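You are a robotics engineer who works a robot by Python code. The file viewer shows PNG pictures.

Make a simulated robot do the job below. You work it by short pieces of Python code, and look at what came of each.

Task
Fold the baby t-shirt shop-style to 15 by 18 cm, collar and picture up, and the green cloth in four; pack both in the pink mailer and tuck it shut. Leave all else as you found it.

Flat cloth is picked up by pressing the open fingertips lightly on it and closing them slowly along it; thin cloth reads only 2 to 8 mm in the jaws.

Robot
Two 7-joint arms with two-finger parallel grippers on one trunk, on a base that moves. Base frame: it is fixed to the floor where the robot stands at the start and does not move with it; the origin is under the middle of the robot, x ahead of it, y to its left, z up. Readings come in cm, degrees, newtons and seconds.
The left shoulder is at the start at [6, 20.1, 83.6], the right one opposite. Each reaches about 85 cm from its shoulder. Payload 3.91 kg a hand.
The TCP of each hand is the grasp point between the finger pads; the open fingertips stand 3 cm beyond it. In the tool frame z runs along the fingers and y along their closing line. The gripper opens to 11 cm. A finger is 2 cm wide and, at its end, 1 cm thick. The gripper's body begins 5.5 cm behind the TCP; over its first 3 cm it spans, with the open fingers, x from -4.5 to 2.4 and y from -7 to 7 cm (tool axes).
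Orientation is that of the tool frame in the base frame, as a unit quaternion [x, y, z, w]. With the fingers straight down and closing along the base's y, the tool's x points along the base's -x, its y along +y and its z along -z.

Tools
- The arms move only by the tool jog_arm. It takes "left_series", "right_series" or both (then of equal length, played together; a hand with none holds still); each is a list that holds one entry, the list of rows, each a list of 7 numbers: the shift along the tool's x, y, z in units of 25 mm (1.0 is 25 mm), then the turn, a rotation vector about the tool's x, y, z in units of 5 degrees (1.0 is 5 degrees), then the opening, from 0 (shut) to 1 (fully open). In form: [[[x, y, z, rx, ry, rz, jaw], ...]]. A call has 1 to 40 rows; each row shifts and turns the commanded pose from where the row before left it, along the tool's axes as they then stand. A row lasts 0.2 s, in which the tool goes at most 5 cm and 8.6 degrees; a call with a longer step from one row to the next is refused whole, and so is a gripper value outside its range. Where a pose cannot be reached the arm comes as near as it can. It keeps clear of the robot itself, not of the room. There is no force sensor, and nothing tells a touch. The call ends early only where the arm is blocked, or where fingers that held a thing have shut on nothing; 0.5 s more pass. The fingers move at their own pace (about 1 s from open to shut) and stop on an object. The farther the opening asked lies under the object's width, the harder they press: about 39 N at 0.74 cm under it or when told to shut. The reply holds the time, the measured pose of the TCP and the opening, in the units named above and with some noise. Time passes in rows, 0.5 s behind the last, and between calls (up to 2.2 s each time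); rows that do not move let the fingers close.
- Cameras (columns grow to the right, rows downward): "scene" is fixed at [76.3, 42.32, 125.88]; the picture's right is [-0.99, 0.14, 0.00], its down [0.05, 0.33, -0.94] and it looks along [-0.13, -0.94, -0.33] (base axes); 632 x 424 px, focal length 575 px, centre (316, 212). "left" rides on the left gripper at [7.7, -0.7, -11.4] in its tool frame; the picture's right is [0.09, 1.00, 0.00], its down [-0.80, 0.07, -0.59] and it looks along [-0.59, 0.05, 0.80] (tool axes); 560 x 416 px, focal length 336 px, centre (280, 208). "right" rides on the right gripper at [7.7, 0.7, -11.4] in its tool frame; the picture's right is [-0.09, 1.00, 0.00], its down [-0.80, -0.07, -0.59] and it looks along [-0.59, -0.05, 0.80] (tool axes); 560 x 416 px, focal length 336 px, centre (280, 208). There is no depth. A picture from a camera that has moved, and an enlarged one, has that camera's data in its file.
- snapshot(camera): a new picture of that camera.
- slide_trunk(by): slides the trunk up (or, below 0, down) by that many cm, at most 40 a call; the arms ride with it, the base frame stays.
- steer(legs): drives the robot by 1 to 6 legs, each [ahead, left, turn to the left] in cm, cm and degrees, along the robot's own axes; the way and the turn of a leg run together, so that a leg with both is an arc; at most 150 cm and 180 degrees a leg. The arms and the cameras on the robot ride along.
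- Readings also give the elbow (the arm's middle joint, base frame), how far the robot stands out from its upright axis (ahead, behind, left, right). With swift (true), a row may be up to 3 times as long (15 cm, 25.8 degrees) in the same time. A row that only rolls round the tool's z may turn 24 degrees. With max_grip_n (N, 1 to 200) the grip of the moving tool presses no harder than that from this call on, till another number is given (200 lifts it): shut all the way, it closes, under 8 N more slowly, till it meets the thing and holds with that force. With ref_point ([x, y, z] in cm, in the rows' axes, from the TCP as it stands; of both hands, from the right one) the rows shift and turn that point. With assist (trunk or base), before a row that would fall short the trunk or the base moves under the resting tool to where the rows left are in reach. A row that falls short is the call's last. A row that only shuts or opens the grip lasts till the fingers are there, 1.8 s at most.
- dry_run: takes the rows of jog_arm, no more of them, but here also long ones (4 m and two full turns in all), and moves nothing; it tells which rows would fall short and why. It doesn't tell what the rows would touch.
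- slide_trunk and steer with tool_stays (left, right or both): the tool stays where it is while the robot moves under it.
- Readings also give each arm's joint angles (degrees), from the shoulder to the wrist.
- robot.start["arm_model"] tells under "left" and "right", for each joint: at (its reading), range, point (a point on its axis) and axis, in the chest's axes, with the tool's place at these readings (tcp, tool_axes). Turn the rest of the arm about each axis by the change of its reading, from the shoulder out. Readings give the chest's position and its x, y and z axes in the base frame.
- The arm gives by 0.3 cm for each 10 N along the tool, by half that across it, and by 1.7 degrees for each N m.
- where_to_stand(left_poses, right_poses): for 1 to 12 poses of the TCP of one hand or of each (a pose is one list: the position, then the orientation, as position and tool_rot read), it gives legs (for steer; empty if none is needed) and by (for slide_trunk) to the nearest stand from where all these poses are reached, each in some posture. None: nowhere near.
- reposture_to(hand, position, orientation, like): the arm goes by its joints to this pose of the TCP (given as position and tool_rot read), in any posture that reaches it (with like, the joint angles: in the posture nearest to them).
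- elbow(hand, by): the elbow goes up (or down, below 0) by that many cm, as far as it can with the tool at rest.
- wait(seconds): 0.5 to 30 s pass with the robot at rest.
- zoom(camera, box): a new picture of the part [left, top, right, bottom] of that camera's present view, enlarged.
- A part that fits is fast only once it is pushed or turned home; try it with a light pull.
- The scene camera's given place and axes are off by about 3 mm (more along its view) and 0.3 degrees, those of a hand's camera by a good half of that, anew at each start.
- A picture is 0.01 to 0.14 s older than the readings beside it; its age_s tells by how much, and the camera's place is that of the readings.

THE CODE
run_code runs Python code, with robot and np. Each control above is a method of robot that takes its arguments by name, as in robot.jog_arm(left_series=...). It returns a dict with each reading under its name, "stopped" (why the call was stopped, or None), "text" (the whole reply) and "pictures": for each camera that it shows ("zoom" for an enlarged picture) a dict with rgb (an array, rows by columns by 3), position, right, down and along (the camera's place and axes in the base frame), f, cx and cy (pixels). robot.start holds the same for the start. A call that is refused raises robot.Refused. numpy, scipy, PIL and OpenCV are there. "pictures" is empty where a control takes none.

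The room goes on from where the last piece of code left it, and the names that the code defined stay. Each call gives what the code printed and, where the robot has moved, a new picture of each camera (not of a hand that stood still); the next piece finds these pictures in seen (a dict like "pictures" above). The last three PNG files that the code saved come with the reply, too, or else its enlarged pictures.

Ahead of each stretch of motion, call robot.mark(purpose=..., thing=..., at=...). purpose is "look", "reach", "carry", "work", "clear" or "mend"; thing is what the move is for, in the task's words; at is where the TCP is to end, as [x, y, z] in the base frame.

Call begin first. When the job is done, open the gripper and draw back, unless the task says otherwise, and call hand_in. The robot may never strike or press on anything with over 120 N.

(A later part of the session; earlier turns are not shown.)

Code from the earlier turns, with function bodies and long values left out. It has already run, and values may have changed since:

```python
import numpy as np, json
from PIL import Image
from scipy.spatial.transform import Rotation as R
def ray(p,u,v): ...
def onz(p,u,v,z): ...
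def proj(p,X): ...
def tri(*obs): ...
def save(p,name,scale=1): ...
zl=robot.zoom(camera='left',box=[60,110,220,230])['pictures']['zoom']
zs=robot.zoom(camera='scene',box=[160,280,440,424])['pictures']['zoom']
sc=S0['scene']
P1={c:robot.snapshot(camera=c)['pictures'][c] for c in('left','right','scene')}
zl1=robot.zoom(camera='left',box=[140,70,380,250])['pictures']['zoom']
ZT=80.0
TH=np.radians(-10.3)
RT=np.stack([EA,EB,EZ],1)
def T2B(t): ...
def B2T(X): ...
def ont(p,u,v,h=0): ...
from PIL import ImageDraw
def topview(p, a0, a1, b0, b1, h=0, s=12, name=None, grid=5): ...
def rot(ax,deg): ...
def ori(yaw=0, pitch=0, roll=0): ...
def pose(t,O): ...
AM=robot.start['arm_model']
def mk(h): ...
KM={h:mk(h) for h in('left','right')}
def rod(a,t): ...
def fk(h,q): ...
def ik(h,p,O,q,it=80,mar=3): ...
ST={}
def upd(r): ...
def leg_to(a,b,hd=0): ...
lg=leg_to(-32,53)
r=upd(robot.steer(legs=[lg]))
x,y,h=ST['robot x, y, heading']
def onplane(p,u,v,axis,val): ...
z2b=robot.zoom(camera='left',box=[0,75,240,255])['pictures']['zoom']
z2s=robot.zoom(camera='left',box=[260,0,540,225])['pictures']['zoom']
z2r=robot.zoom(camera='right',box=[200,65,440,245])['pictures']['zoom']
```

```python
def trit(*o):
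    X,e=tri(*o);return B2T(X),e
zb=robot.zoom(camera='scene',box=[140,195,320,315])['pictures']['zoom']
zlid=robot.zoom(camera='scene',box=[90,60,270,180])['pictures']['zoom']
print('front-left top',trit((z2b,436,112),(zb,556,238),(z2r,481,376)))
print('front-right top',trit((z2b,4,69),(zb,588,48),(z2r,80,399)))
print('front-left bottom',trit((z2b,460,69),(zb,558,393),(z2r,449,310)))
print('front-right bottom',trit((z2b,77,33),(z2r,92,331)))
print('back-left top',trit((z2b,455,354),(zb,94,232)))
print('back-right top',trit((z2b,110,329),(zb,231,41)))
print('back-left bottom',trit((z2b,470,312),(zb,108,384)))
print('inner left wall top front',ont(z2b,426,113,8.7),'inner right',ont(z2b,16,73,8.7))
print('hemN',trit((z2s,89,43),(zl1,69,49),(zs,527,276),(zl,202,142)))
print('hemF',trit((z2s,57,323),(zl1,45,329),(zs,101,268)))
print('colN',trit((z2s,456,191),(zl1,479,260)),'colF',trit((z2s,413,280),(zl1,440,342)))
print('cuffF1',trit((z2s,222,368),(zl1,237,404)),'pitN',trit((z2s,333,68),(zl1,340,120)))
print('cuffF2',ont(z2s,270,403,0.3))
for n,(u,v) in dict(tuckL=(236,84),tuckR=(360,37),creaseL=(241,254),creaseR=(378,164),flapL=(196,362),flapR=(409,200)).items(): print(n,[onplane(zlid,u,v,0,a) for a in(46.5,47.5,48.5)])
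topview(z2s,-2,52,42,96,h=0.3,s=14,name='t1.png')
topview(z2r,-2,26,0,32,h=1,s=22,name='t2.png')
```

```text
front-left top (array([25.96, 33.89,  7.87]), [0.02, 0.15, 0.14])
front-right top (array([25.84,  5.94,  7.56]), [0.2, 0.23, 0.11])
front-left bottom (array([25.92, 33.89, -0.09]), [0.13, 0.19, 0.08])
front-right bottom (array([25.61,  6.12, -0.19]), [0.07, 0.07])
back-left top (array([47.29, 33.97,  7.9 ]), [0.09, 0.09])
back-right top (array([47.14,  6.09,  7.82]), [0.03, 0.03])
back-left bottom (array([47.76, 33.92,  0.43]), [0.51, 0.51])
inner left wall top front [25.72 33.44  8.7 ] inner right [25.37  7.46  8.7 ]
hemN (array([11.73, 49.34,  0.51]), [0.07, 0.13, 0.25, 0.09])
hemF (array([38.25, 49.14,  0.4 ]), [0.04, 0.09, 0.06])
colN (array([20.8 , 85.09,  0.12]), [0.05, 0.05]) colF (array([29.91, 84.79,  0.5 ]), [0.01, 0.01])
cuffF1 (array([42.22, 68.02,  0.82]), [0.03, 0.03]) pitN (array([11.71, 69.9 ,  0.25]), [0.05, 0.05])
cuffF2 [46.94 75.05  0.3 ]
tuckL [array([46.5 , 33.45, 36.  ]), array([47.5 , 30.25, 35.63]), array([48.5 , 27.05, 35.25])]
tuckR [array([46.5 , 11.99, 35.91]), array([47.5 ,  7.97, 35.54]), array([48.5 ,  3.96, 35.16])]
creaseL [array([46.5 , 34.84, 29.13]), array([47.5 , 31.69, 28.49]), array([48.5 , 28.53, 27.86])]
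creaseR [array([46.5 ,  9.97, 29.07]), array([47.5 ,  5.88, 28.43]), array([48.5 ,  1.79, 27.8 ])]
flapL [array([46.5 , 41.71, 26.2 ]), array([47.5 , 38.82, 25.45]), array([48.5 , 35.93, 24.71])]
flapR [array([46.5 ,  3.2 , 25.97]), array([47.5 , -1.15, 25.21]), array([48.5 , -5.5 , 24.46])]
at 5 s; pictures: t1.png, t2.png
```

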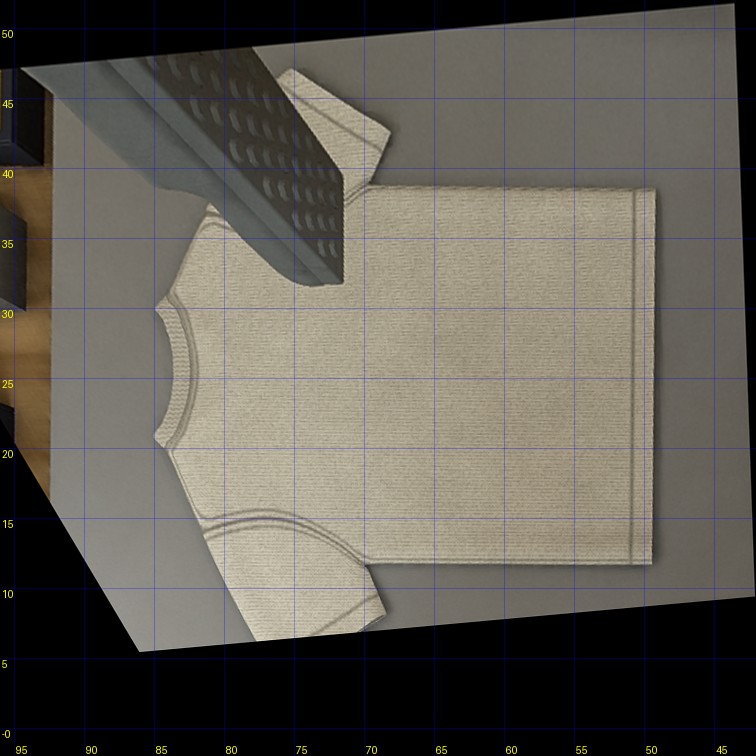

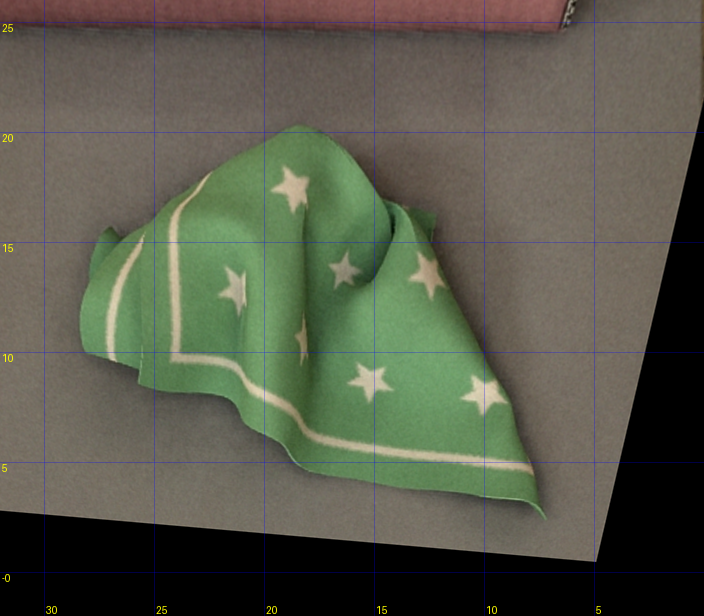

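```python
from scipy.spatial.transform import Slerp
from scipy.interpolate import CubicSpline, PchipInterpolator
CMD={}
def meas(h):
    O=RT.T@R.from_quat(ST[h+'_tool_rot']).as_matrix();return B2T(ST[h+'_position'])+3*O[:,2],O
def sync(h,jaw=None):
    t,O=meas(h);CMD[h]=(t,O,CMD[h][2] if jaw is None else jaw)
for h in('left','right'):sync(h,11.0)
def mj(s): return s*s*(3-2*s)
def seg(p0,p1,n,ease=True):
    sl=Slerp([0,1],R.from_matrix([p0[1],p1[1]]));out=[]
    for i in range(1,n+1):
        s=mj(i/n) if ease else i/n
        out.append((np.array(p0[0])+(np.array(p1[0],float)-p0[0])*s,sl(s).as_matrix(),p0[2]+(p1[2]-p0[2])*i/n))
    return out
def path(p0,keys,ease=True):
    # keys: (tip,O,jaw cm,rows); one flowing curve through them
    P=[p0]+[(np.array(k[0],float),k[1],k[2]) for k in keys];T=np.r_[0,np.cumsum([k[3] for k in keys])].astype(float)
    pts=np.array([p[0] for p in P])
    if ease: cs=PchipInterpolator(np.r_[-1,T,T[-1]+1],np.vstack([pts[0],pts,pts[-1]]))
    else: cs=PchipInterpolator(T,pts)
    sl=Slerp(T,R.from_matrix([p[1] for p in P]))
    return [(cs(t),sl(t).as_matrix(),float(np.interp(t,T,[p[2] for p in P]))) for t in np.arange(1,T[-1]+1)]
def rows_of(p0,ps):
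    rows=[];t,O,_=p0
    for t1,O1,j in ps:
        d=O.T@((t1-3*O1[:,2])-(t-3*O[:,2]));rv=np.degrees(R.from_matrix(O.T@O1).as_rotvec())
        rows.append([float(x) for x in np.r_[d/2.5,rv/5,min(1,max(0,j/11))]]);t,O=t1,O1
    return rows
def args_of(L,Rr):
    n=max(len(L or[]),len(Rr or[]));kw={};ends={}
    for h,ps in(('left',L),('right',Rr)):
        if ps:
            ps=list(ps)+[ps[-1]]*(n-len(ps));kw[h+'_series']=[rows_of(CMD[h],ps)];ends[h]=ps[-1]
    return kw,ends
def ang(O): 
    z=O[:,2];return 'z',z.round(2),'x',O[:,0].round(2)
def report():
    for h in('left','right'):
        t,O=meas(h);c=CMD[h]
        print(h,'tip',t,'err',t-c[0],'rot err %.1f'%np.degrees(R.from_matrix(O@c[1].T).magnitude()),'w',ST[h+'_width'],'q',ST[h+'_joint angles'])
def dry(L=None,Rr=None):
    kw,_=args_of(L,Rr)
    for k,v in kw.items():
        a=np.array(v[0]);print(k,len(a),'rows; max step %.1f cm %.1f deg'%(np.linalg.norm(a[:,:3],axis=1).max()*2.5,np.linalg.norm(a[:,3:6],axis=1).max()*5))
    print(robot.dry_run(**kw)['text'])
def go(L=None,Rr=None,quiet=False,**extra):
    kw,ends=args_of(L,Rr);r=upd(robot.jog_arm(**kw,**extra))
    for h,e in ends.items():CMD[h]=(np.array(e[0],float),e[1],e[2])
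    if r['stopped']:print('STOPPED',r['stopped']);print(r['text'])
    if not quiet:print('t',ST['time']);report()
    return r
def mark(purpose,thing,tip,O=None):
    O=ori() if O is None else O
    robot.mark(purpose=purpose,thing=thing,at=[round(float(x),1) for x in T2B(np.array(tip,float)-3*O[:,2])])
def snap(c): return robot.snapshot(camera=c)['pictures'][c]
report()
OL=ori(-90);OR=ori(90)
print(ang(OL),ang(OR))
L=path(CMD['left'],[([7,72,22],ori(-60),6,9),([4.8,75.7,6],OL,3.0,7)])
Rr=path(CMD['right'],[([10,46,21],ori(60),6,9),([12.85,51.5,6],OR,3.0,7)])
dry(L,Rr)
for pl,pr in((-20,-30),(-25,-35),(-30,-40)):
    dry(L+path(L[-1],[([4.8,75.7,0],OL,3,2),([17,75.7,9],ori(-90,pl/2),0,5),([29,75.7,1],ori(-90,pl),0,5),([31,75.7,3],ori(-90,pl),0,2)]),
    Rr+path(Rr[-1],[([12.85,51.5,0],OR,3,2),([17,51.5,3.5],ori(90,pr/2),0,5),([21.5,51.5,1],ori(90,pr),0,5),([23.5,51.5,3],ori(90,pr),0,2)]))
```

```text
left tip [11.98 46.92 43.26] err [0. 0. 0.] rot err 0.0 w 11.0 q [-47.2, 43.6, -4.8, 36.7, -12.1, 113.3, 39.8]
right tip [-2.21 16.02 34.39] err [0. 0. 0.] rot err 0.0 w 11.0 q [10.4, -12.0, -0.3, 96.5, -19.8, 91.5, -12.0]
('z', array([ 0.,  0., -1.]), 'x', array([-0.,  1.,  0.])) ('z', array([ 0.,  0., -1.]), 'x', array([-0., -1.,  0.]))
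left_series 16 rows; max step 5.0 cm 6.7 deg
right_series 16 rows; max step 5.3 cm 6.6 deg
every row is in reach
left_series 30 rows; max step 5.0 cm 6.7 deg
right_series 30 rows; max step 5.3 cm 6.6 deg
every row is in reach
left_series 30 rows; max step 5.0 cm 6.7 deg
right_series 30 rows; max step 5.3 cm 6.6 deg
left hand would fall short: row 29, 30 (row 29: joint 4 at its end (1 is at the shoulder); short by 1.7 cm and 0.0 degrees; no clear posture reaches the last pose from here; it does with the base 10.0 cm ahead and 0.0 to the left; it does with the tool turned by [15.0, -24.0, -9.0] degrees about the base axes; with assist the robot looks for a place from which the rows are in reach)
right hand would fall short: row 29, 30 (row 29: joint 6 at its end (1 is at the shoulder); short by 0.4 cm and 0.0 degrees; no clear posture reaches the last pose from here; it does with the base 10.0 cm ahead and 0.0 to the left; it does with the tool turned by [-5.0, -30.0, 0.0] degrees about the base axes; with assist the robot looks for a place from which the rows are in reach)
left_series 30 rows; max step 5.0 cm 6.7 deg
right_series 30 rows; max step 5.3 cm 6.6 deg
left hand would fall short: row 28, 29, 30 (row 28: joint 4, 6 at its end (1 is at the shoulder); short by 1.4 cm and 2.0 degrees; no clear posture reaches the last pose from here; it does with the base 10.0 cm ahead and 0.0 to the left; it does with the tool turned by [-5.0, -30.0, 0.0] degrees about the base axes; with assist the robot looks for a place from which the rows are in reach)
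right hand would fall short: row 28, 29, 30 (row 28: joint 6 at its end (1 is at the shoulder); short by 0.6 cm and 2.0 degrees; no clear posture reaches the last pose from here; it does with the base 10.0 cm ahead and 0.0 to the left; it does with the tool turned by [-5.0, -30.0, 0.0] degrees about the base axes; with assist the robot looks for a place from which the rows are in reach)
at 5 s; pictures: scene
```

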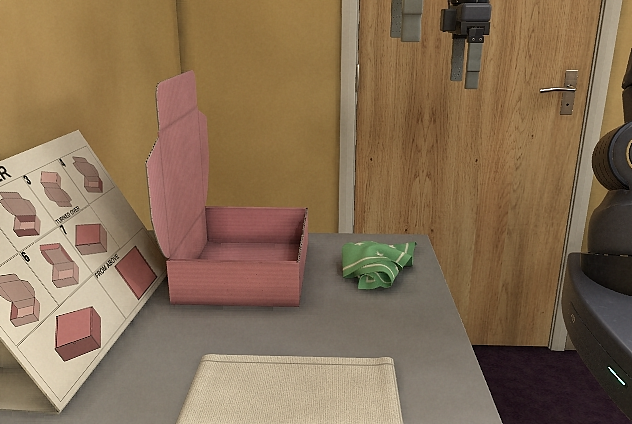

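```python
L=path(CMD['left'],[([7,72,22],ori(-60),6,11),([4.8,75.7,3],OL,3.0,8)])
Rr=path(CMD['right'],[([10,46,21],ori(60),6,11),([12.85,51.5,3],OR,3.0,8)])
mark("reach","baby t-shirt",[12.85,51.5,0])
r=go(L,Rr)
print(r['text'])
```

```text
t 9.7
left tip [ 4.81 75.65  2.99] err [ 0.01 -0.05 -0.01] rot err 0.1 w 3.0 q [-2.4, 29.2, -7.7, 123.8, -33.8, 30.1, -64.5]
right tip [12.93 51.49  2.96] err [ 0.08 -0.01 -0.04] rot err 0.3 w 3.0 q [-12.7, 52.8, 17.1, 97.3, -44.0, 49.6, -30.9]
time: 9.7
left_position: [53.69, 3.29, 85.99]
left_tool_rot: [0.767, 0.641, -0.001, 0.0]
left_width: 3.0
left_joint angles: [-2.4, 29.2, -7.7, 123.8, -33.8, 30.1, -64.5]
left_elbow: [40.8, 12.5, 133.6]
right_position: [57.36, -21.93, 85.96]
right_tool_rot: [-0.639, 0.769, -0.001, -0.001]
right_width: 3.0
right_joint angles: [-12.7, 52.8, 17.1, 97.3, -44.0, 49.6, -30.9]
right_elbow: [41.4, -39.7, 126.8]
left joints allow a turn about the tool's z of: [130.0, -330.0]
right joints allow a turn about the tool's z of: [280.0, -150.0]
trunk travel left (down, up): [-50.0, 9.0]
robot x, y, heading: [13.54, -13.07, -10.1]
stands out: [50.0, 29.0, 36.0, 29.0]
chest position: [13.68, -12.7, 105.6]
chest axes: [[0.9843, -0.1766, -0.0021], [0.1766, 0.9843, -0.0005], [0.0022, 0.0001, 1.0]]
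at 10 s; pictures: scene, right, left
```

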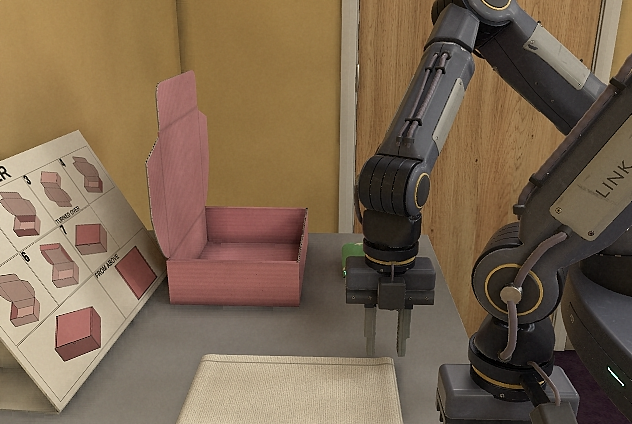

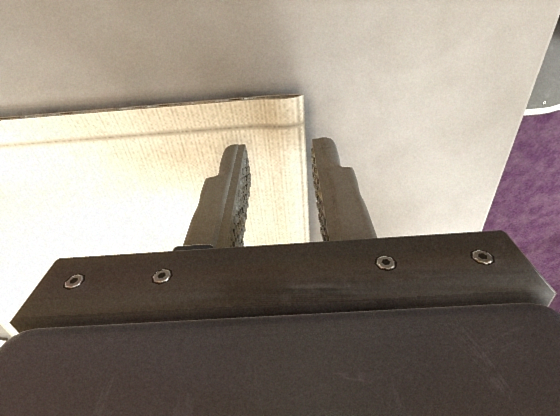

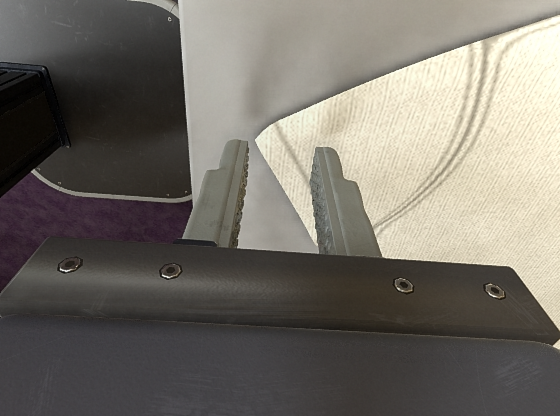

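```python
P3={c:seen[c] for c in('left','right','scene')}
def foot(tip,O,w):
    out=[]
    for s in(-1,1):
        out.append([np.array(tip,float)+O@np.array([x,s*y,0]) for x,y in((-1,w/2),(1,w/2),(1,w/2+1),(-1,w/2+1),(-1,w/2))])
    return out
def overlay(p,polys,name,scale=2):
    im=Image.fromarray(p['rgb']).resize((p['rgb'].shape[1]*scale,p['rgb'].shape[0]*scale),Image.LANCZOS);dr=ImageDraw.Draw(im)
    for P in polys:
        q=[tuple(proj(p,T2B(x))*scale) for x in P]
        if len(q)>1:dr.line(q,fill=(255,0,0),width=1)
        else:dr.ellipse([q[0][0]-3,q[0][1]-3,q[0][0]+3,q[0][1]+3],outline=(0,0,255))
    im.save(name)
overlay(P3['left'],foot([4.8,75.7,0],OL,3)+foot(*meas('left'),3),'t1.png')
overlay(P3['right'],foot([12.85,51.5,0],OR,3)+foot(*meas('right'),3),'t2.png')
print('hemN',trit((P3['right'],303,95),(z2s,89,43),(zs,527,276)))
print('cuffN2',trit((P3['left'],254,140),(zl1,448,38)))
print('table edge L',ont(P3['left'],180,5),ont(P3['left'],192,200),'R',ont(P3['right'],524,112),ont(P3['right'],483,228))
for h in(-55,-50,-45):print(h,[ont(P3['left'],u,v,h) for u,v in((190,200),(75,195),(35,165),(175,5),(68,145),(45,68))])
```

```text
hemN (array([11.73, 49.35,  0.65]), [0.18, 0.06, 0.22])
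cuffN2 (array([ 3.48, 75.56,  0.9 ]), [0.01, 0.01])
table edge L [-0.14 81.36  0.  ] [-0.32 70.67  0.  ] R [-0.12 51.52  0.  ] [-0.07 59.54  0.  ]
-55 [array([-15.12,  30.39, -55.  ]), array([-44.98,  29.28, -55.  ]), array([-52.34,  37.57, -55.  ]), array([-14.77,  74.85, -55.  ]), array([-42.71,  43.83, -55.  ]), array([-42.47,  61.21, -55.  ])]
-50 [array([-13.79,  34.05, -50.  ]), array([-41.58,  33.02, -50.  ]), array([-48.44,  40.74, -50.  ]), array([-13.46,  75.44, -50.  ]), array([-39.47,  46.57, -50.  ]), array([-39.25,  62.74, -50.  ])]
-45 [array([-12.45,  37.71, -45.  ]), array([-38.19,  36.76, -45.  ]), array([-44.53,  43.9 , -45.  ]), array([-12.15,  76.03, -45.  ]), array([-36.23,  49.3 , -45.  ]), array([-36.02,  64.28, -45.  ])]
at 10 s; pictures: t1.png, t2.png
```

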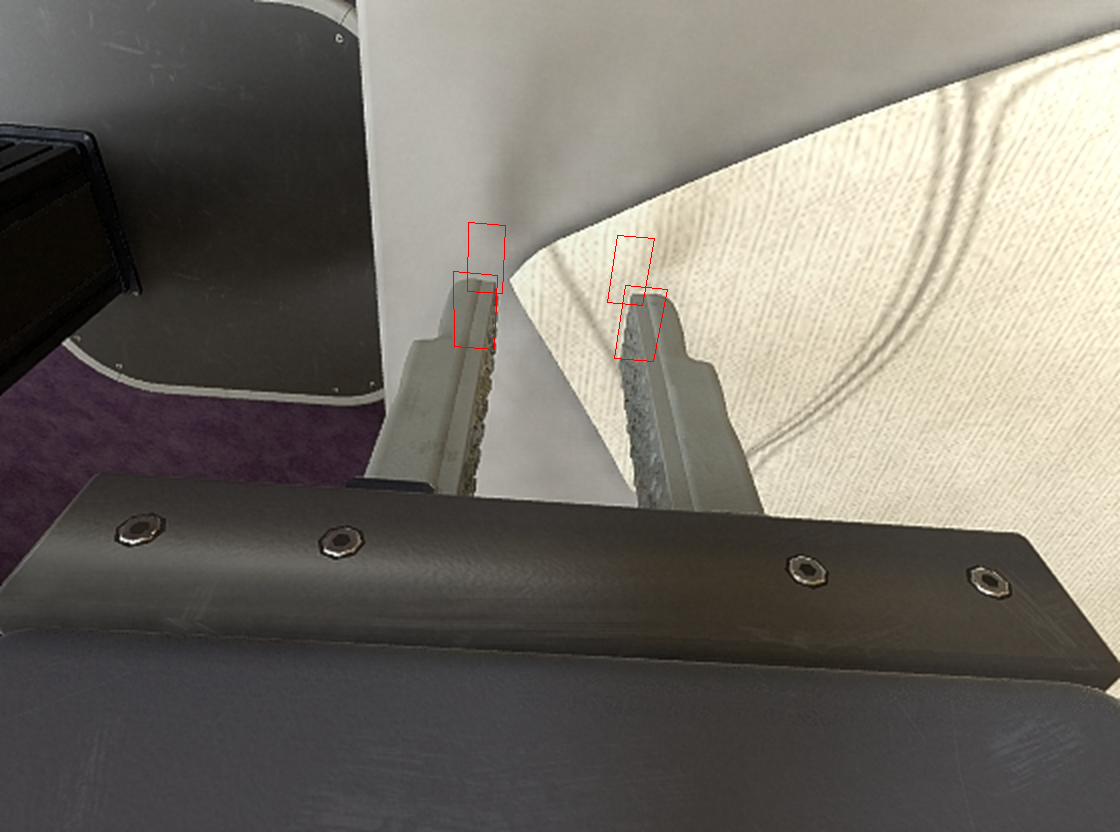

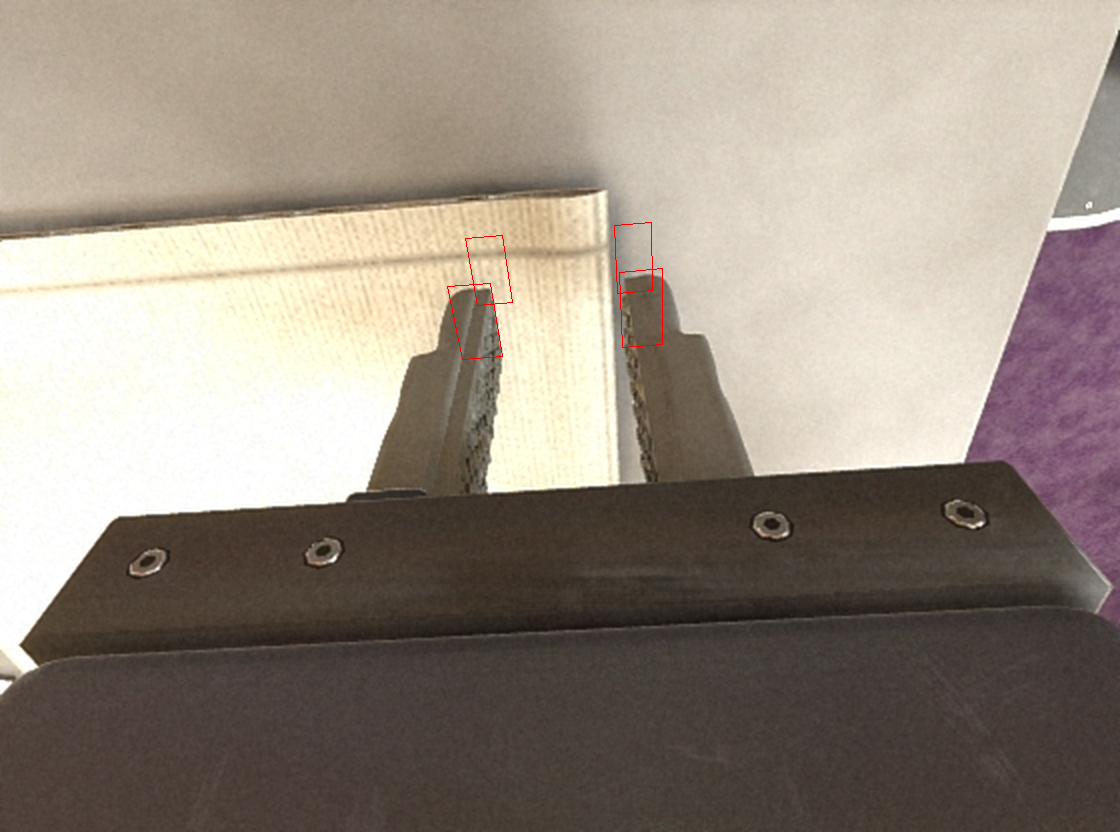

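```python
L=path(CMD['left'],[([4.7,75.5,0.5],OL,3.0,3),([4.7,75.5,-0.1],OL,3.0,3)])
Rr=path(CMD['right'],[([12.85,51.5,0.5],OR,3.0,3),([12.85,51.5,-0.1],OR,3.0,3)])
r=go(L,Rr)
robot.zoom(camera='left',box=[200,90,360,210]);robot.zoom(camera='right',box=[200,90,360,210]);robot.zoom(camera='scene',box=[335,330,440,400])
```

```text
t 11.3
left tip [ 4.69 75.48  0.21] err [-0.01 -0.02  0.31] rot err 0.2 w 3.0 q [-3.0, 34.4, -10.3, 124.0, -36.6, 24.2, -61.7]
right tip [12.88 51.47  0.2 ] err [ 0.03 -0.03  0.3 ] rot err 0.3 w 3.0 q [-12.9, 56.1, 15.0, 97.4, -46.1, 45.9, -29.4]
at 11 s; pictures: scene, right, left, 050_zoom.png, 051_zoom.png, 052_zoom.png
```

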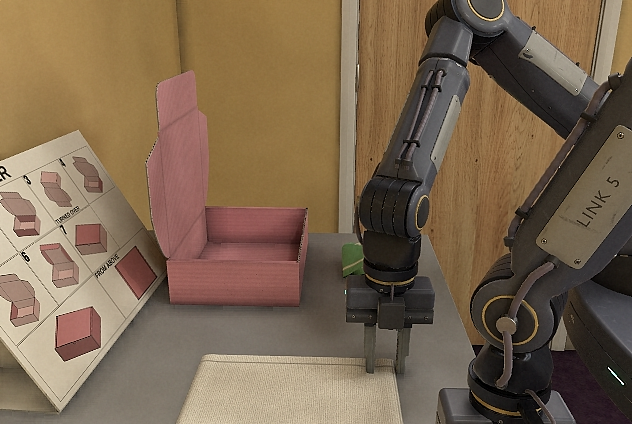

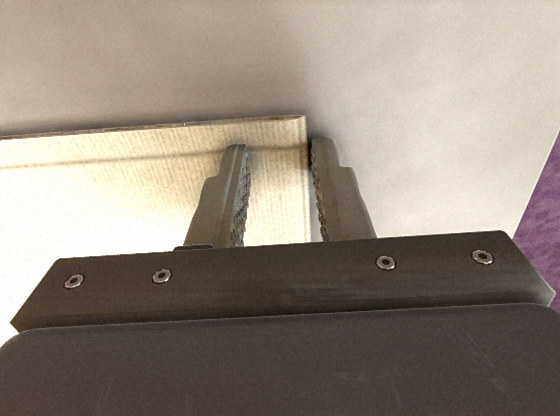

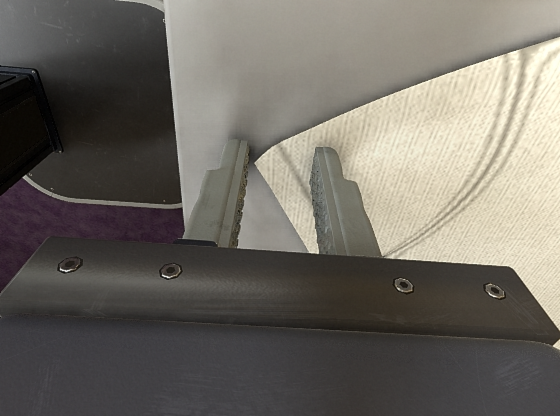

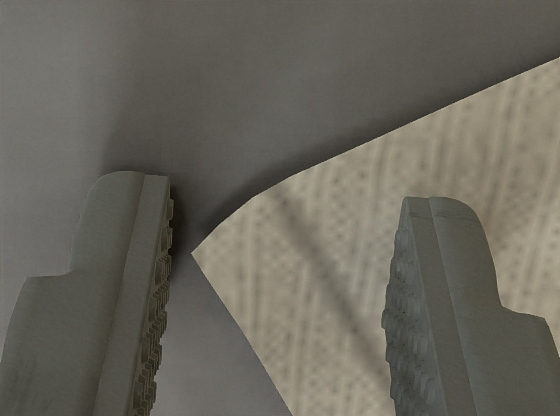

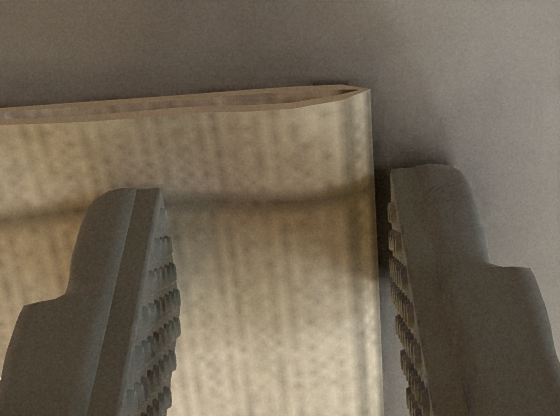

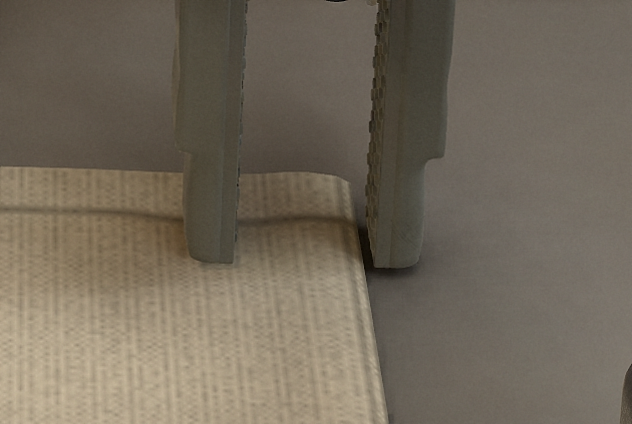

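```python
def pinch(h,shift,z=None,step=0.4):
    # close slowly from the present opening; shift = total travel of the jaw centre
    t,O,w=CMD[h];n=int(np.ceil(w/step-1e-6));ws=[max(0,w-step*(i+1)) for i in range(n)]
    if len(ws)>1 and ws[-2]<0.35: ws=ws[:-2]+[0]
    ws[-1]=0;out=[]
    for i,x in enumerate(ws+[0,0]):
        s=min(1,max(0,(i+0.3))*step/(w-0.5));p=t+np.array(shift,float)*s
        if z is not None:p[2]=z
        out.append((p,O,x))
    return out
r=go(pinch('left',[1.1,0,0],0.03),pinch('right',[1.1,0,0],0.03))
robot.zoom(camera='left',box=[200,90,360,210]);robot.zoom(camera='right',box=[200,90,360,210]);robot.zoom(camera='scene',box=[335,330,440,400])
```

```text
t 13.1
left tip [ 5.79 75.49  0.24] err [-0.01 -0.01  0.21] rot err 0.2 w 0.2 q [-1.8, 35.0, -8.8, 121.7, -35.4, 26.0, -63.1]
right tip [14.   51.46  0.23] err [ 0.05 -0.04  0.2 ] rot err 0.1 w 0.27 q [-12.2, 56.9, 15.4, 95.0, -45.5, 47.2, -31.3]
at 13 s; pictures: scene, right, left, 055_zoom.png, 056_zoom.png, 057_zoom.png
```

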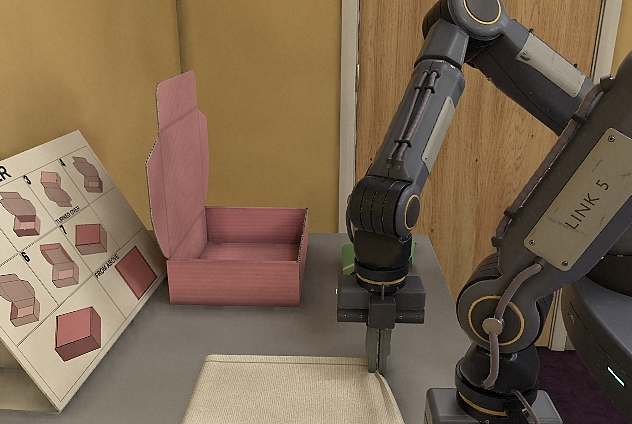

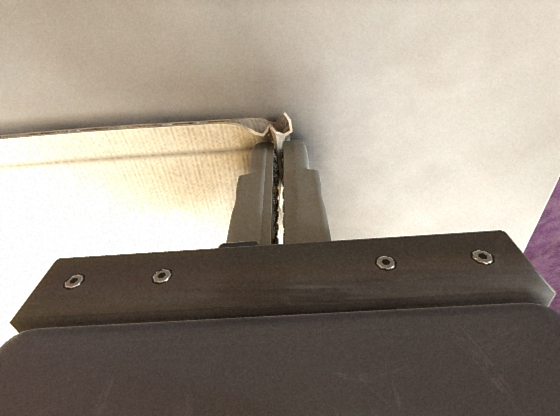

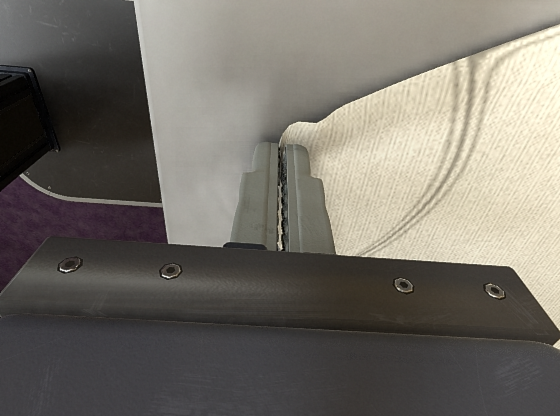

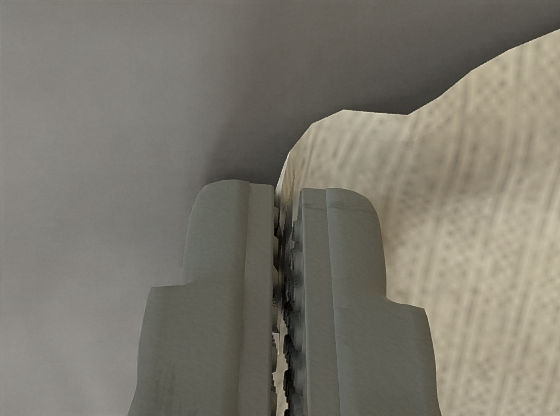

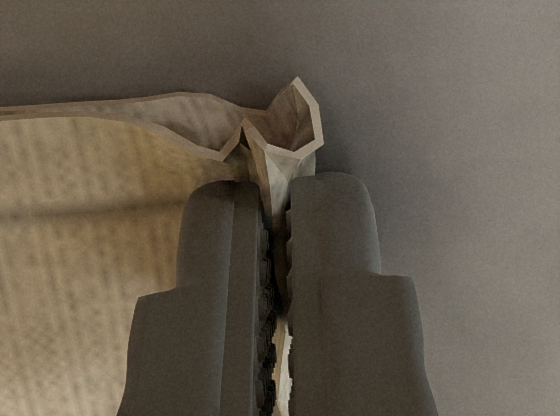

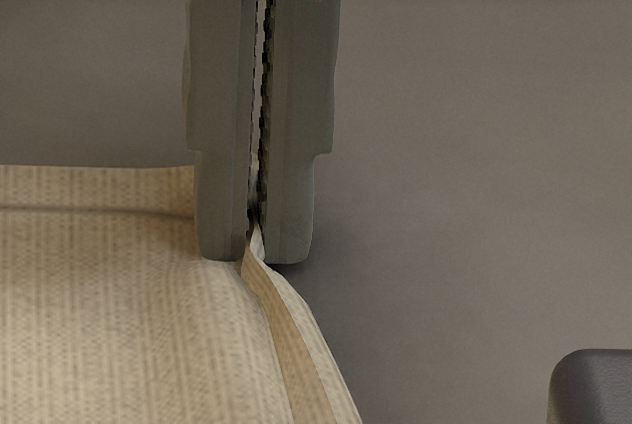

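```python
mark("work","baby t-shirt",[21,51.5,1],ori(90,-30))
L=path(CMD['left'],[([9.0,75.5,5.0],OL,0,4),([17.5,75.5,9.3],ori(-90,-6),0,5),([25,75.5,5.8],ori(-90,-14),0,4),([28.6,75.5,1.6],ori(-90,-20),0,4)])
Rr=path(CMD['right'],[([14.8,51.5,1.9],OR,0,4),([17.5,51.5,3.2],ori(90,-10),0,5),([19.8,51.5,2.5],ori(90,-22),0,4),([20.8,51.5,1.4],ori(90,-30),0,4)])
r=go(L,Rr)
```

```text
t 17.0
left tip [28.66 75.51  1.58] err [ 0.06  0.01 -0.02] rot err 0.3 w 0.2 q [2.4, 74.9, -0.8, 32.9, -19.2, 91.9, -86.5]
right tip [20.84 51.45  1.44] err [ 0.04 -0.05  0.04] rot err 0.4 w 0.23 q [-8.3, 82.0, 22.9, 39.0, -29.2, 97.6, -59.4]
at 17 s; pictures: scene, right, left
```

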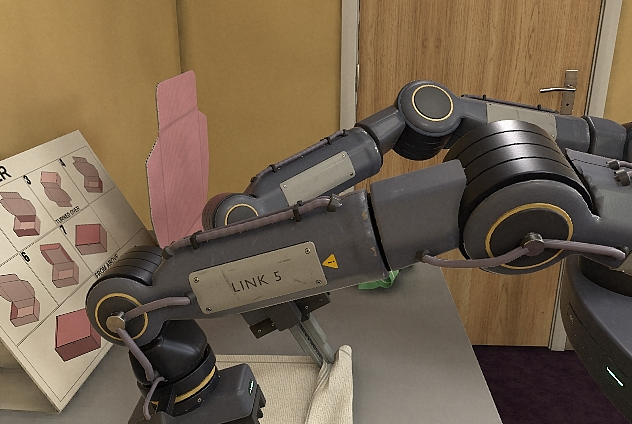

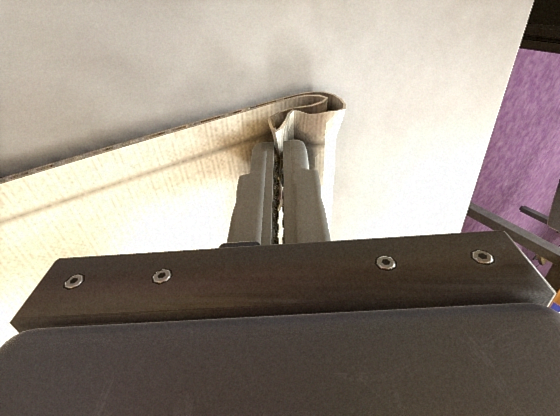

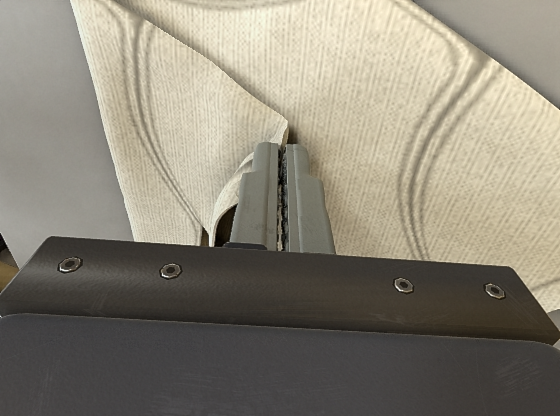

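```python
P4={c:seen[c] for c in('left','right','scene')}
print('L fold',[ont(P4['left'],u,v,0.7) for u,v in((73,2),(100,120),(133,240))])
print('R fold',[ont(P4['right'],u,v,0.8) for u,v in((346,104),(335,150),(329,215))])
print('S fold',[ont(P4['scene'],u,v,0.8) for u,v in((351,350),(353,380),(353,420))])
print('hem line',[ont(P4['right'],u,v,0.1) for u,v in((0,178),(150,135),(310,93))])
topview(P4['left'],12,42,62,90,h=0.5,s=24,name='t1.png',grid=2.5)
topview(P4['right'],12,40,44,62,h=0.5,s=24,name='t2.png',grid=2.5)
z=robot.zoom(camera='scene',box=[270,325,380,424])['pictures']['zoom'];save(z,'t3.png')
```

```text
L fold [array([17.09, 80.67,  0.7 ]), array([17.03, 74.62,  0.7 ]), array([17.49, 65.21,  0.7 ])]
R fold [array([16.37, 50.12,  0.8 ]), array([17.05, 52.54,  0.8 ]), array([17.47, 56.92,  0.8 ])]
S fold [array([17.78, 47.67,  0.8 ]), array([17.66, 54.68,  0.8 ]), array([17.84, 62.44,  0.8 ])]
hem line [array([31.39, 49.12,  0.1 ]), array([26.06, 49.12,  0.1 ]), array([18.1, 49.3,  0.1])]
at 19 s; pictures: t1.png, t2.png, t3.png
```

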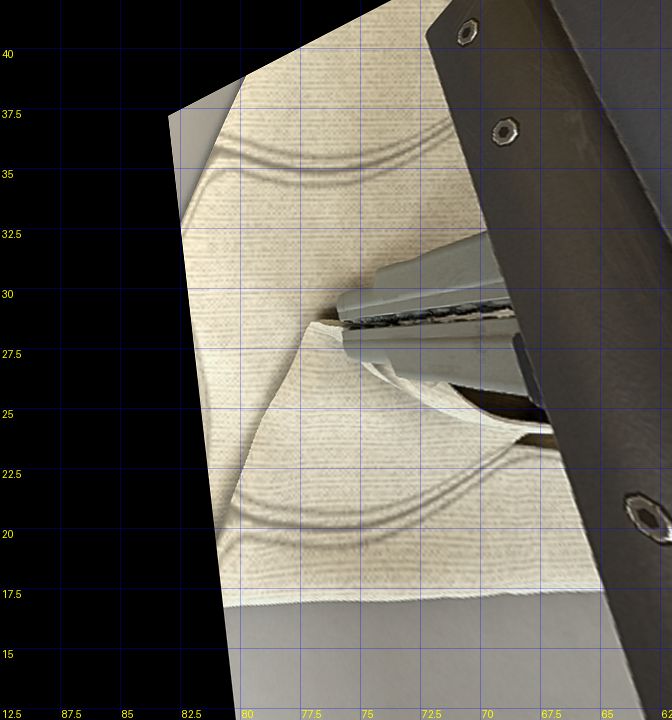

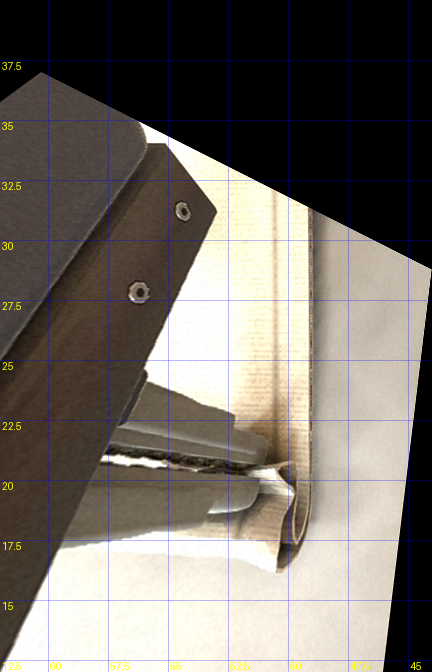

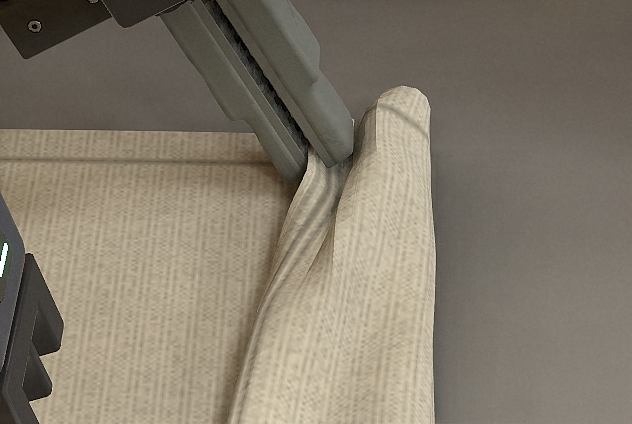

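```python
OLe=ori(-90,-20);ORe=ori(90,-30)
L=path(CMD['left'],[([29.6,75.5,1.3],OLe,0,3)])
Rr=path(CMD['right'],[([21.2,51.5,1.3],ORe,0,3)])
r=go(L,Rr,quiet=True)
mark("clear","baby t-shirt",[24,51.5,12],OR)
L=path(CMD['left'],[([29.6,75.5,1.3],OLe,1.2,1),([29.9,75.5,1.4],OLe,2.2,2),([30.4,75.5,1.7],OLe,2.6,2),([31.3,75.5,4.5],ori(-90,-16),3,3),([29,77,16],OL,3,5)])
Rr=path(CMD['right'],[([21.2,51.5,1.3],ORe,1.2,1),([21.6,51.5,1.5],ORe,2.2,2),([22.2,51.5,1.8],ORe,2.6,2),([24,51.5,4.5],ori(90,-25),3,3),([27,50,16],OR,3,5)])
dry(L,Rr)
r=go(L,Rr)
```

```text
left_series 13 rows; max step 3.3 cm 3.2 deg
right_series 13 rows; max step 3.2 cm 5.0 deg
every row is in reach
t 28.5
left tip [29.08 76.99 15.92] err [ 0.08 -0.01 -0.08] rot err 0.2 w 2.92 q [-1.2, 47.2, -0.2, 58.6, -20.6, 75.6, -83.5]
right tip [27.12 49.89 15.98] err [ 0.12 -0.11 -0.02] rot err 0.2 w 3.04 q [-12.3, 57.1, 20.8, 56.5, -36.0, 80.3, -54.4]
at 29 s; pictures: scene, right, left
```

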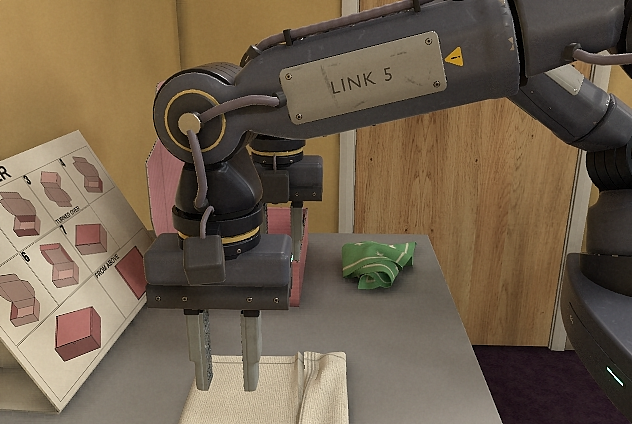

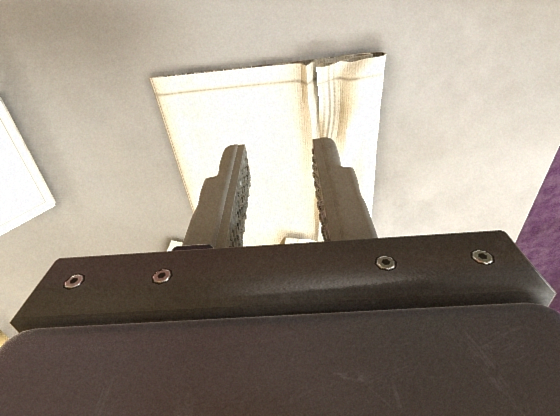

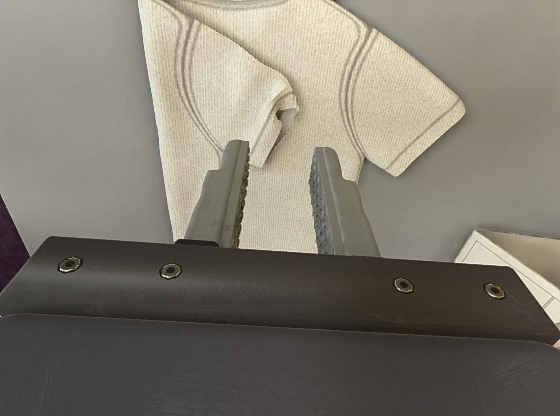

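```python
P5={c:seen[c] for c in('left','right','scene')}
z5l=robot.zoom(camera='left',box=[130,0,480,250])['pictures']['zoom']
z5r=robot.zoom(camera='right',box=[130,30,410,240])['pictures']['zoom']
z5c=robot.zoom(camera='left',box=[220,50,340,180])['pictures']['zoom']
a=topview(z5l,12,50,58,88,h=0.4,s=18,grid=2.5);b=topview(z5r,12,50,44,72,h=0.4,s=18,grid=2.5)
def side(ims,name):
    W=sum(i.width for i in ims);H=max(i.height for i in ims);o=Image.new('RGB',(W,H));x=0
    for i in ims:o.paste(i,(x,0));x+=i.width
    o.save(name)
side([a,b],'t1.png');save(z5c,'t2.png');save(robot.zoom(camera='scene',box=[270,335,380,415])['pictures']['zoom'],'t3.png')
print('far hem',trit((P5['right'],150,78),(z2s,57,323),(zs,101,268)),'far cuff',trit((P5['left'],465,112),(z2s,270,403)),ont(P5['left'],465,112,0.7))
```

```text
far hem (array([38.21, 49.27,  0.55]), [0.11, 0.12, 0.04]) far cuff (array([46.55, 74.97,  0.39]), [0.26, 0.26]) [46.07 75.16  0.7 ]
at 29 s; pictures: t1.png, t2.png, t3.png
```

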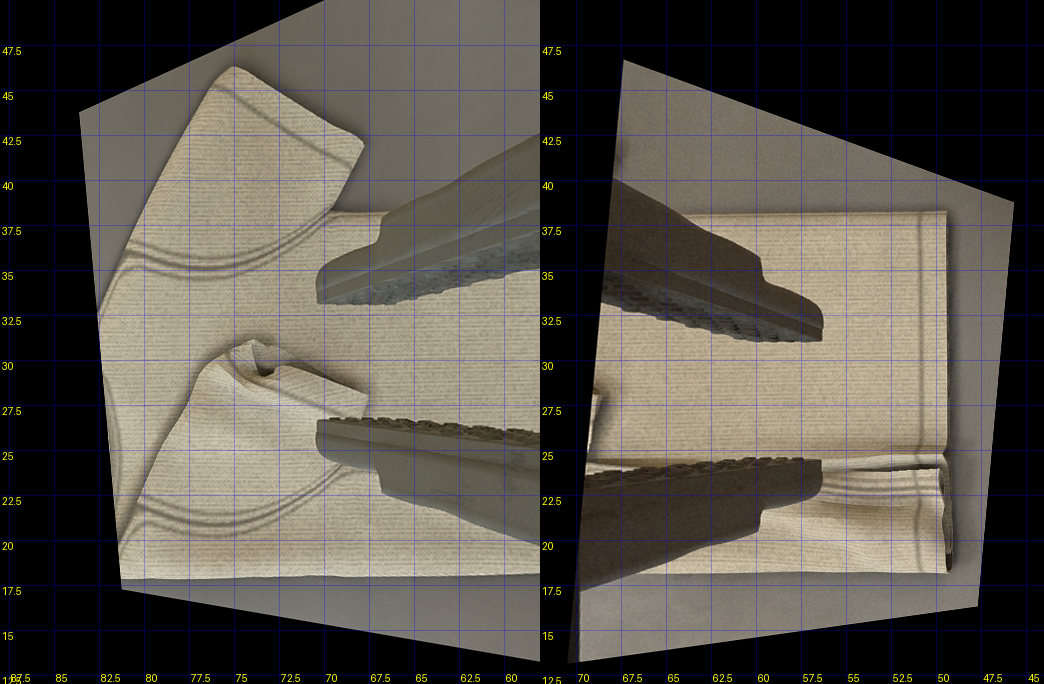

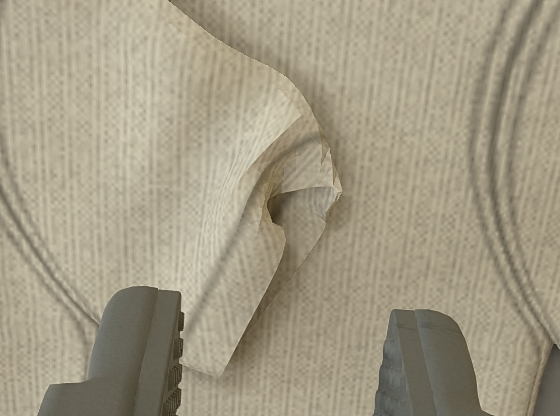

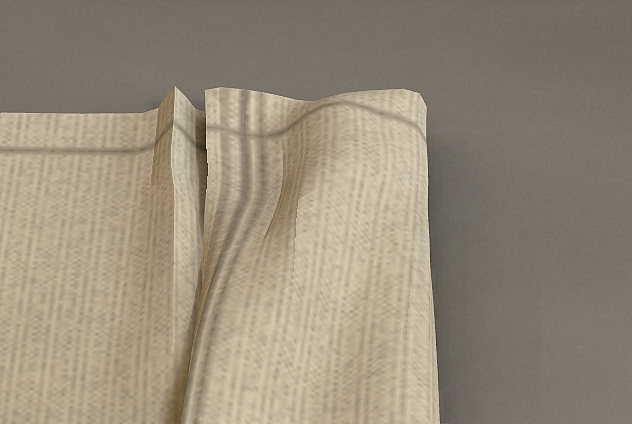

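```python
mark("reach","baby t-shirt",[37.1,51.5,0],OR)
r=upd(robot.steer(legs=[[9.5,0,0]]));print(r['stopped'],r['time'],B2T(r['robot x, y, heading'][:2]+[ZT]),r['robot x, y, heading'])
for h in('left','right'):sync(h)
report()
L=path(CMD['left'],[([44.5,75.3,7],OL,3,5),([45.2,75.1,2.5],OL,3,3)])
Rr=path(CMD['right'],[([37.1,51.3,7],OR,3,5),([37.1,51.5,2.5],OR,3,3)])
d=robot.dry_run(**args_of(L+path(L[-1],[([45.2,75.1,0],OL,3,2)]),Rr+path(Rr[-1],[([37.1,51.5,0],OR,3,2)]))[0])['text'];print(d)
if 'every row' in d and not r['stopped']:
    r=go(L,Rr)
    overlay(snap('left'),foot([45.2,75.1,0.2],OL,3),'t1.png');overlay(snap('right'),foot([37.1,51.5,0.2],OR,3),'t2.png')
```

```text
None 30.0 [-22.78  52.68   0.  ] [22.44, -14.39, -10.2]
left tip [38.37 77.1  15.89] err [0. 0. 0.] rot err 0.0 w 2.92 q [-1.2, 47.1, -0.1, 58.7, -20.6, 75.6, -83.5]
right tip [36.48 50.08 15.93] err [0. 0. 0.] rot err 0.0 w 3.04 q [-12.3, 57.0, 20.8, 56.6, -36.0, 80.2, -54.4]
every row is in reach
t 32.1
left tip [45.25 75.11  2.54] err [0.05 0.01 0.04] rot err 0.2 w 2.92 q [1.4, 71.1, -0.2, 36.8, -20.8, 72.6, -85.1]
right tip [37.02 51.5   2.51] err [-0.08 -0.    0.01] rot err 0.2 w 3.04 q [-10.4, 68.7, 17.0, 59.3, -38.9, 65.6, -51.7]
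at 32 s; pictures: scene, right, left, t1.png, t2.png
```

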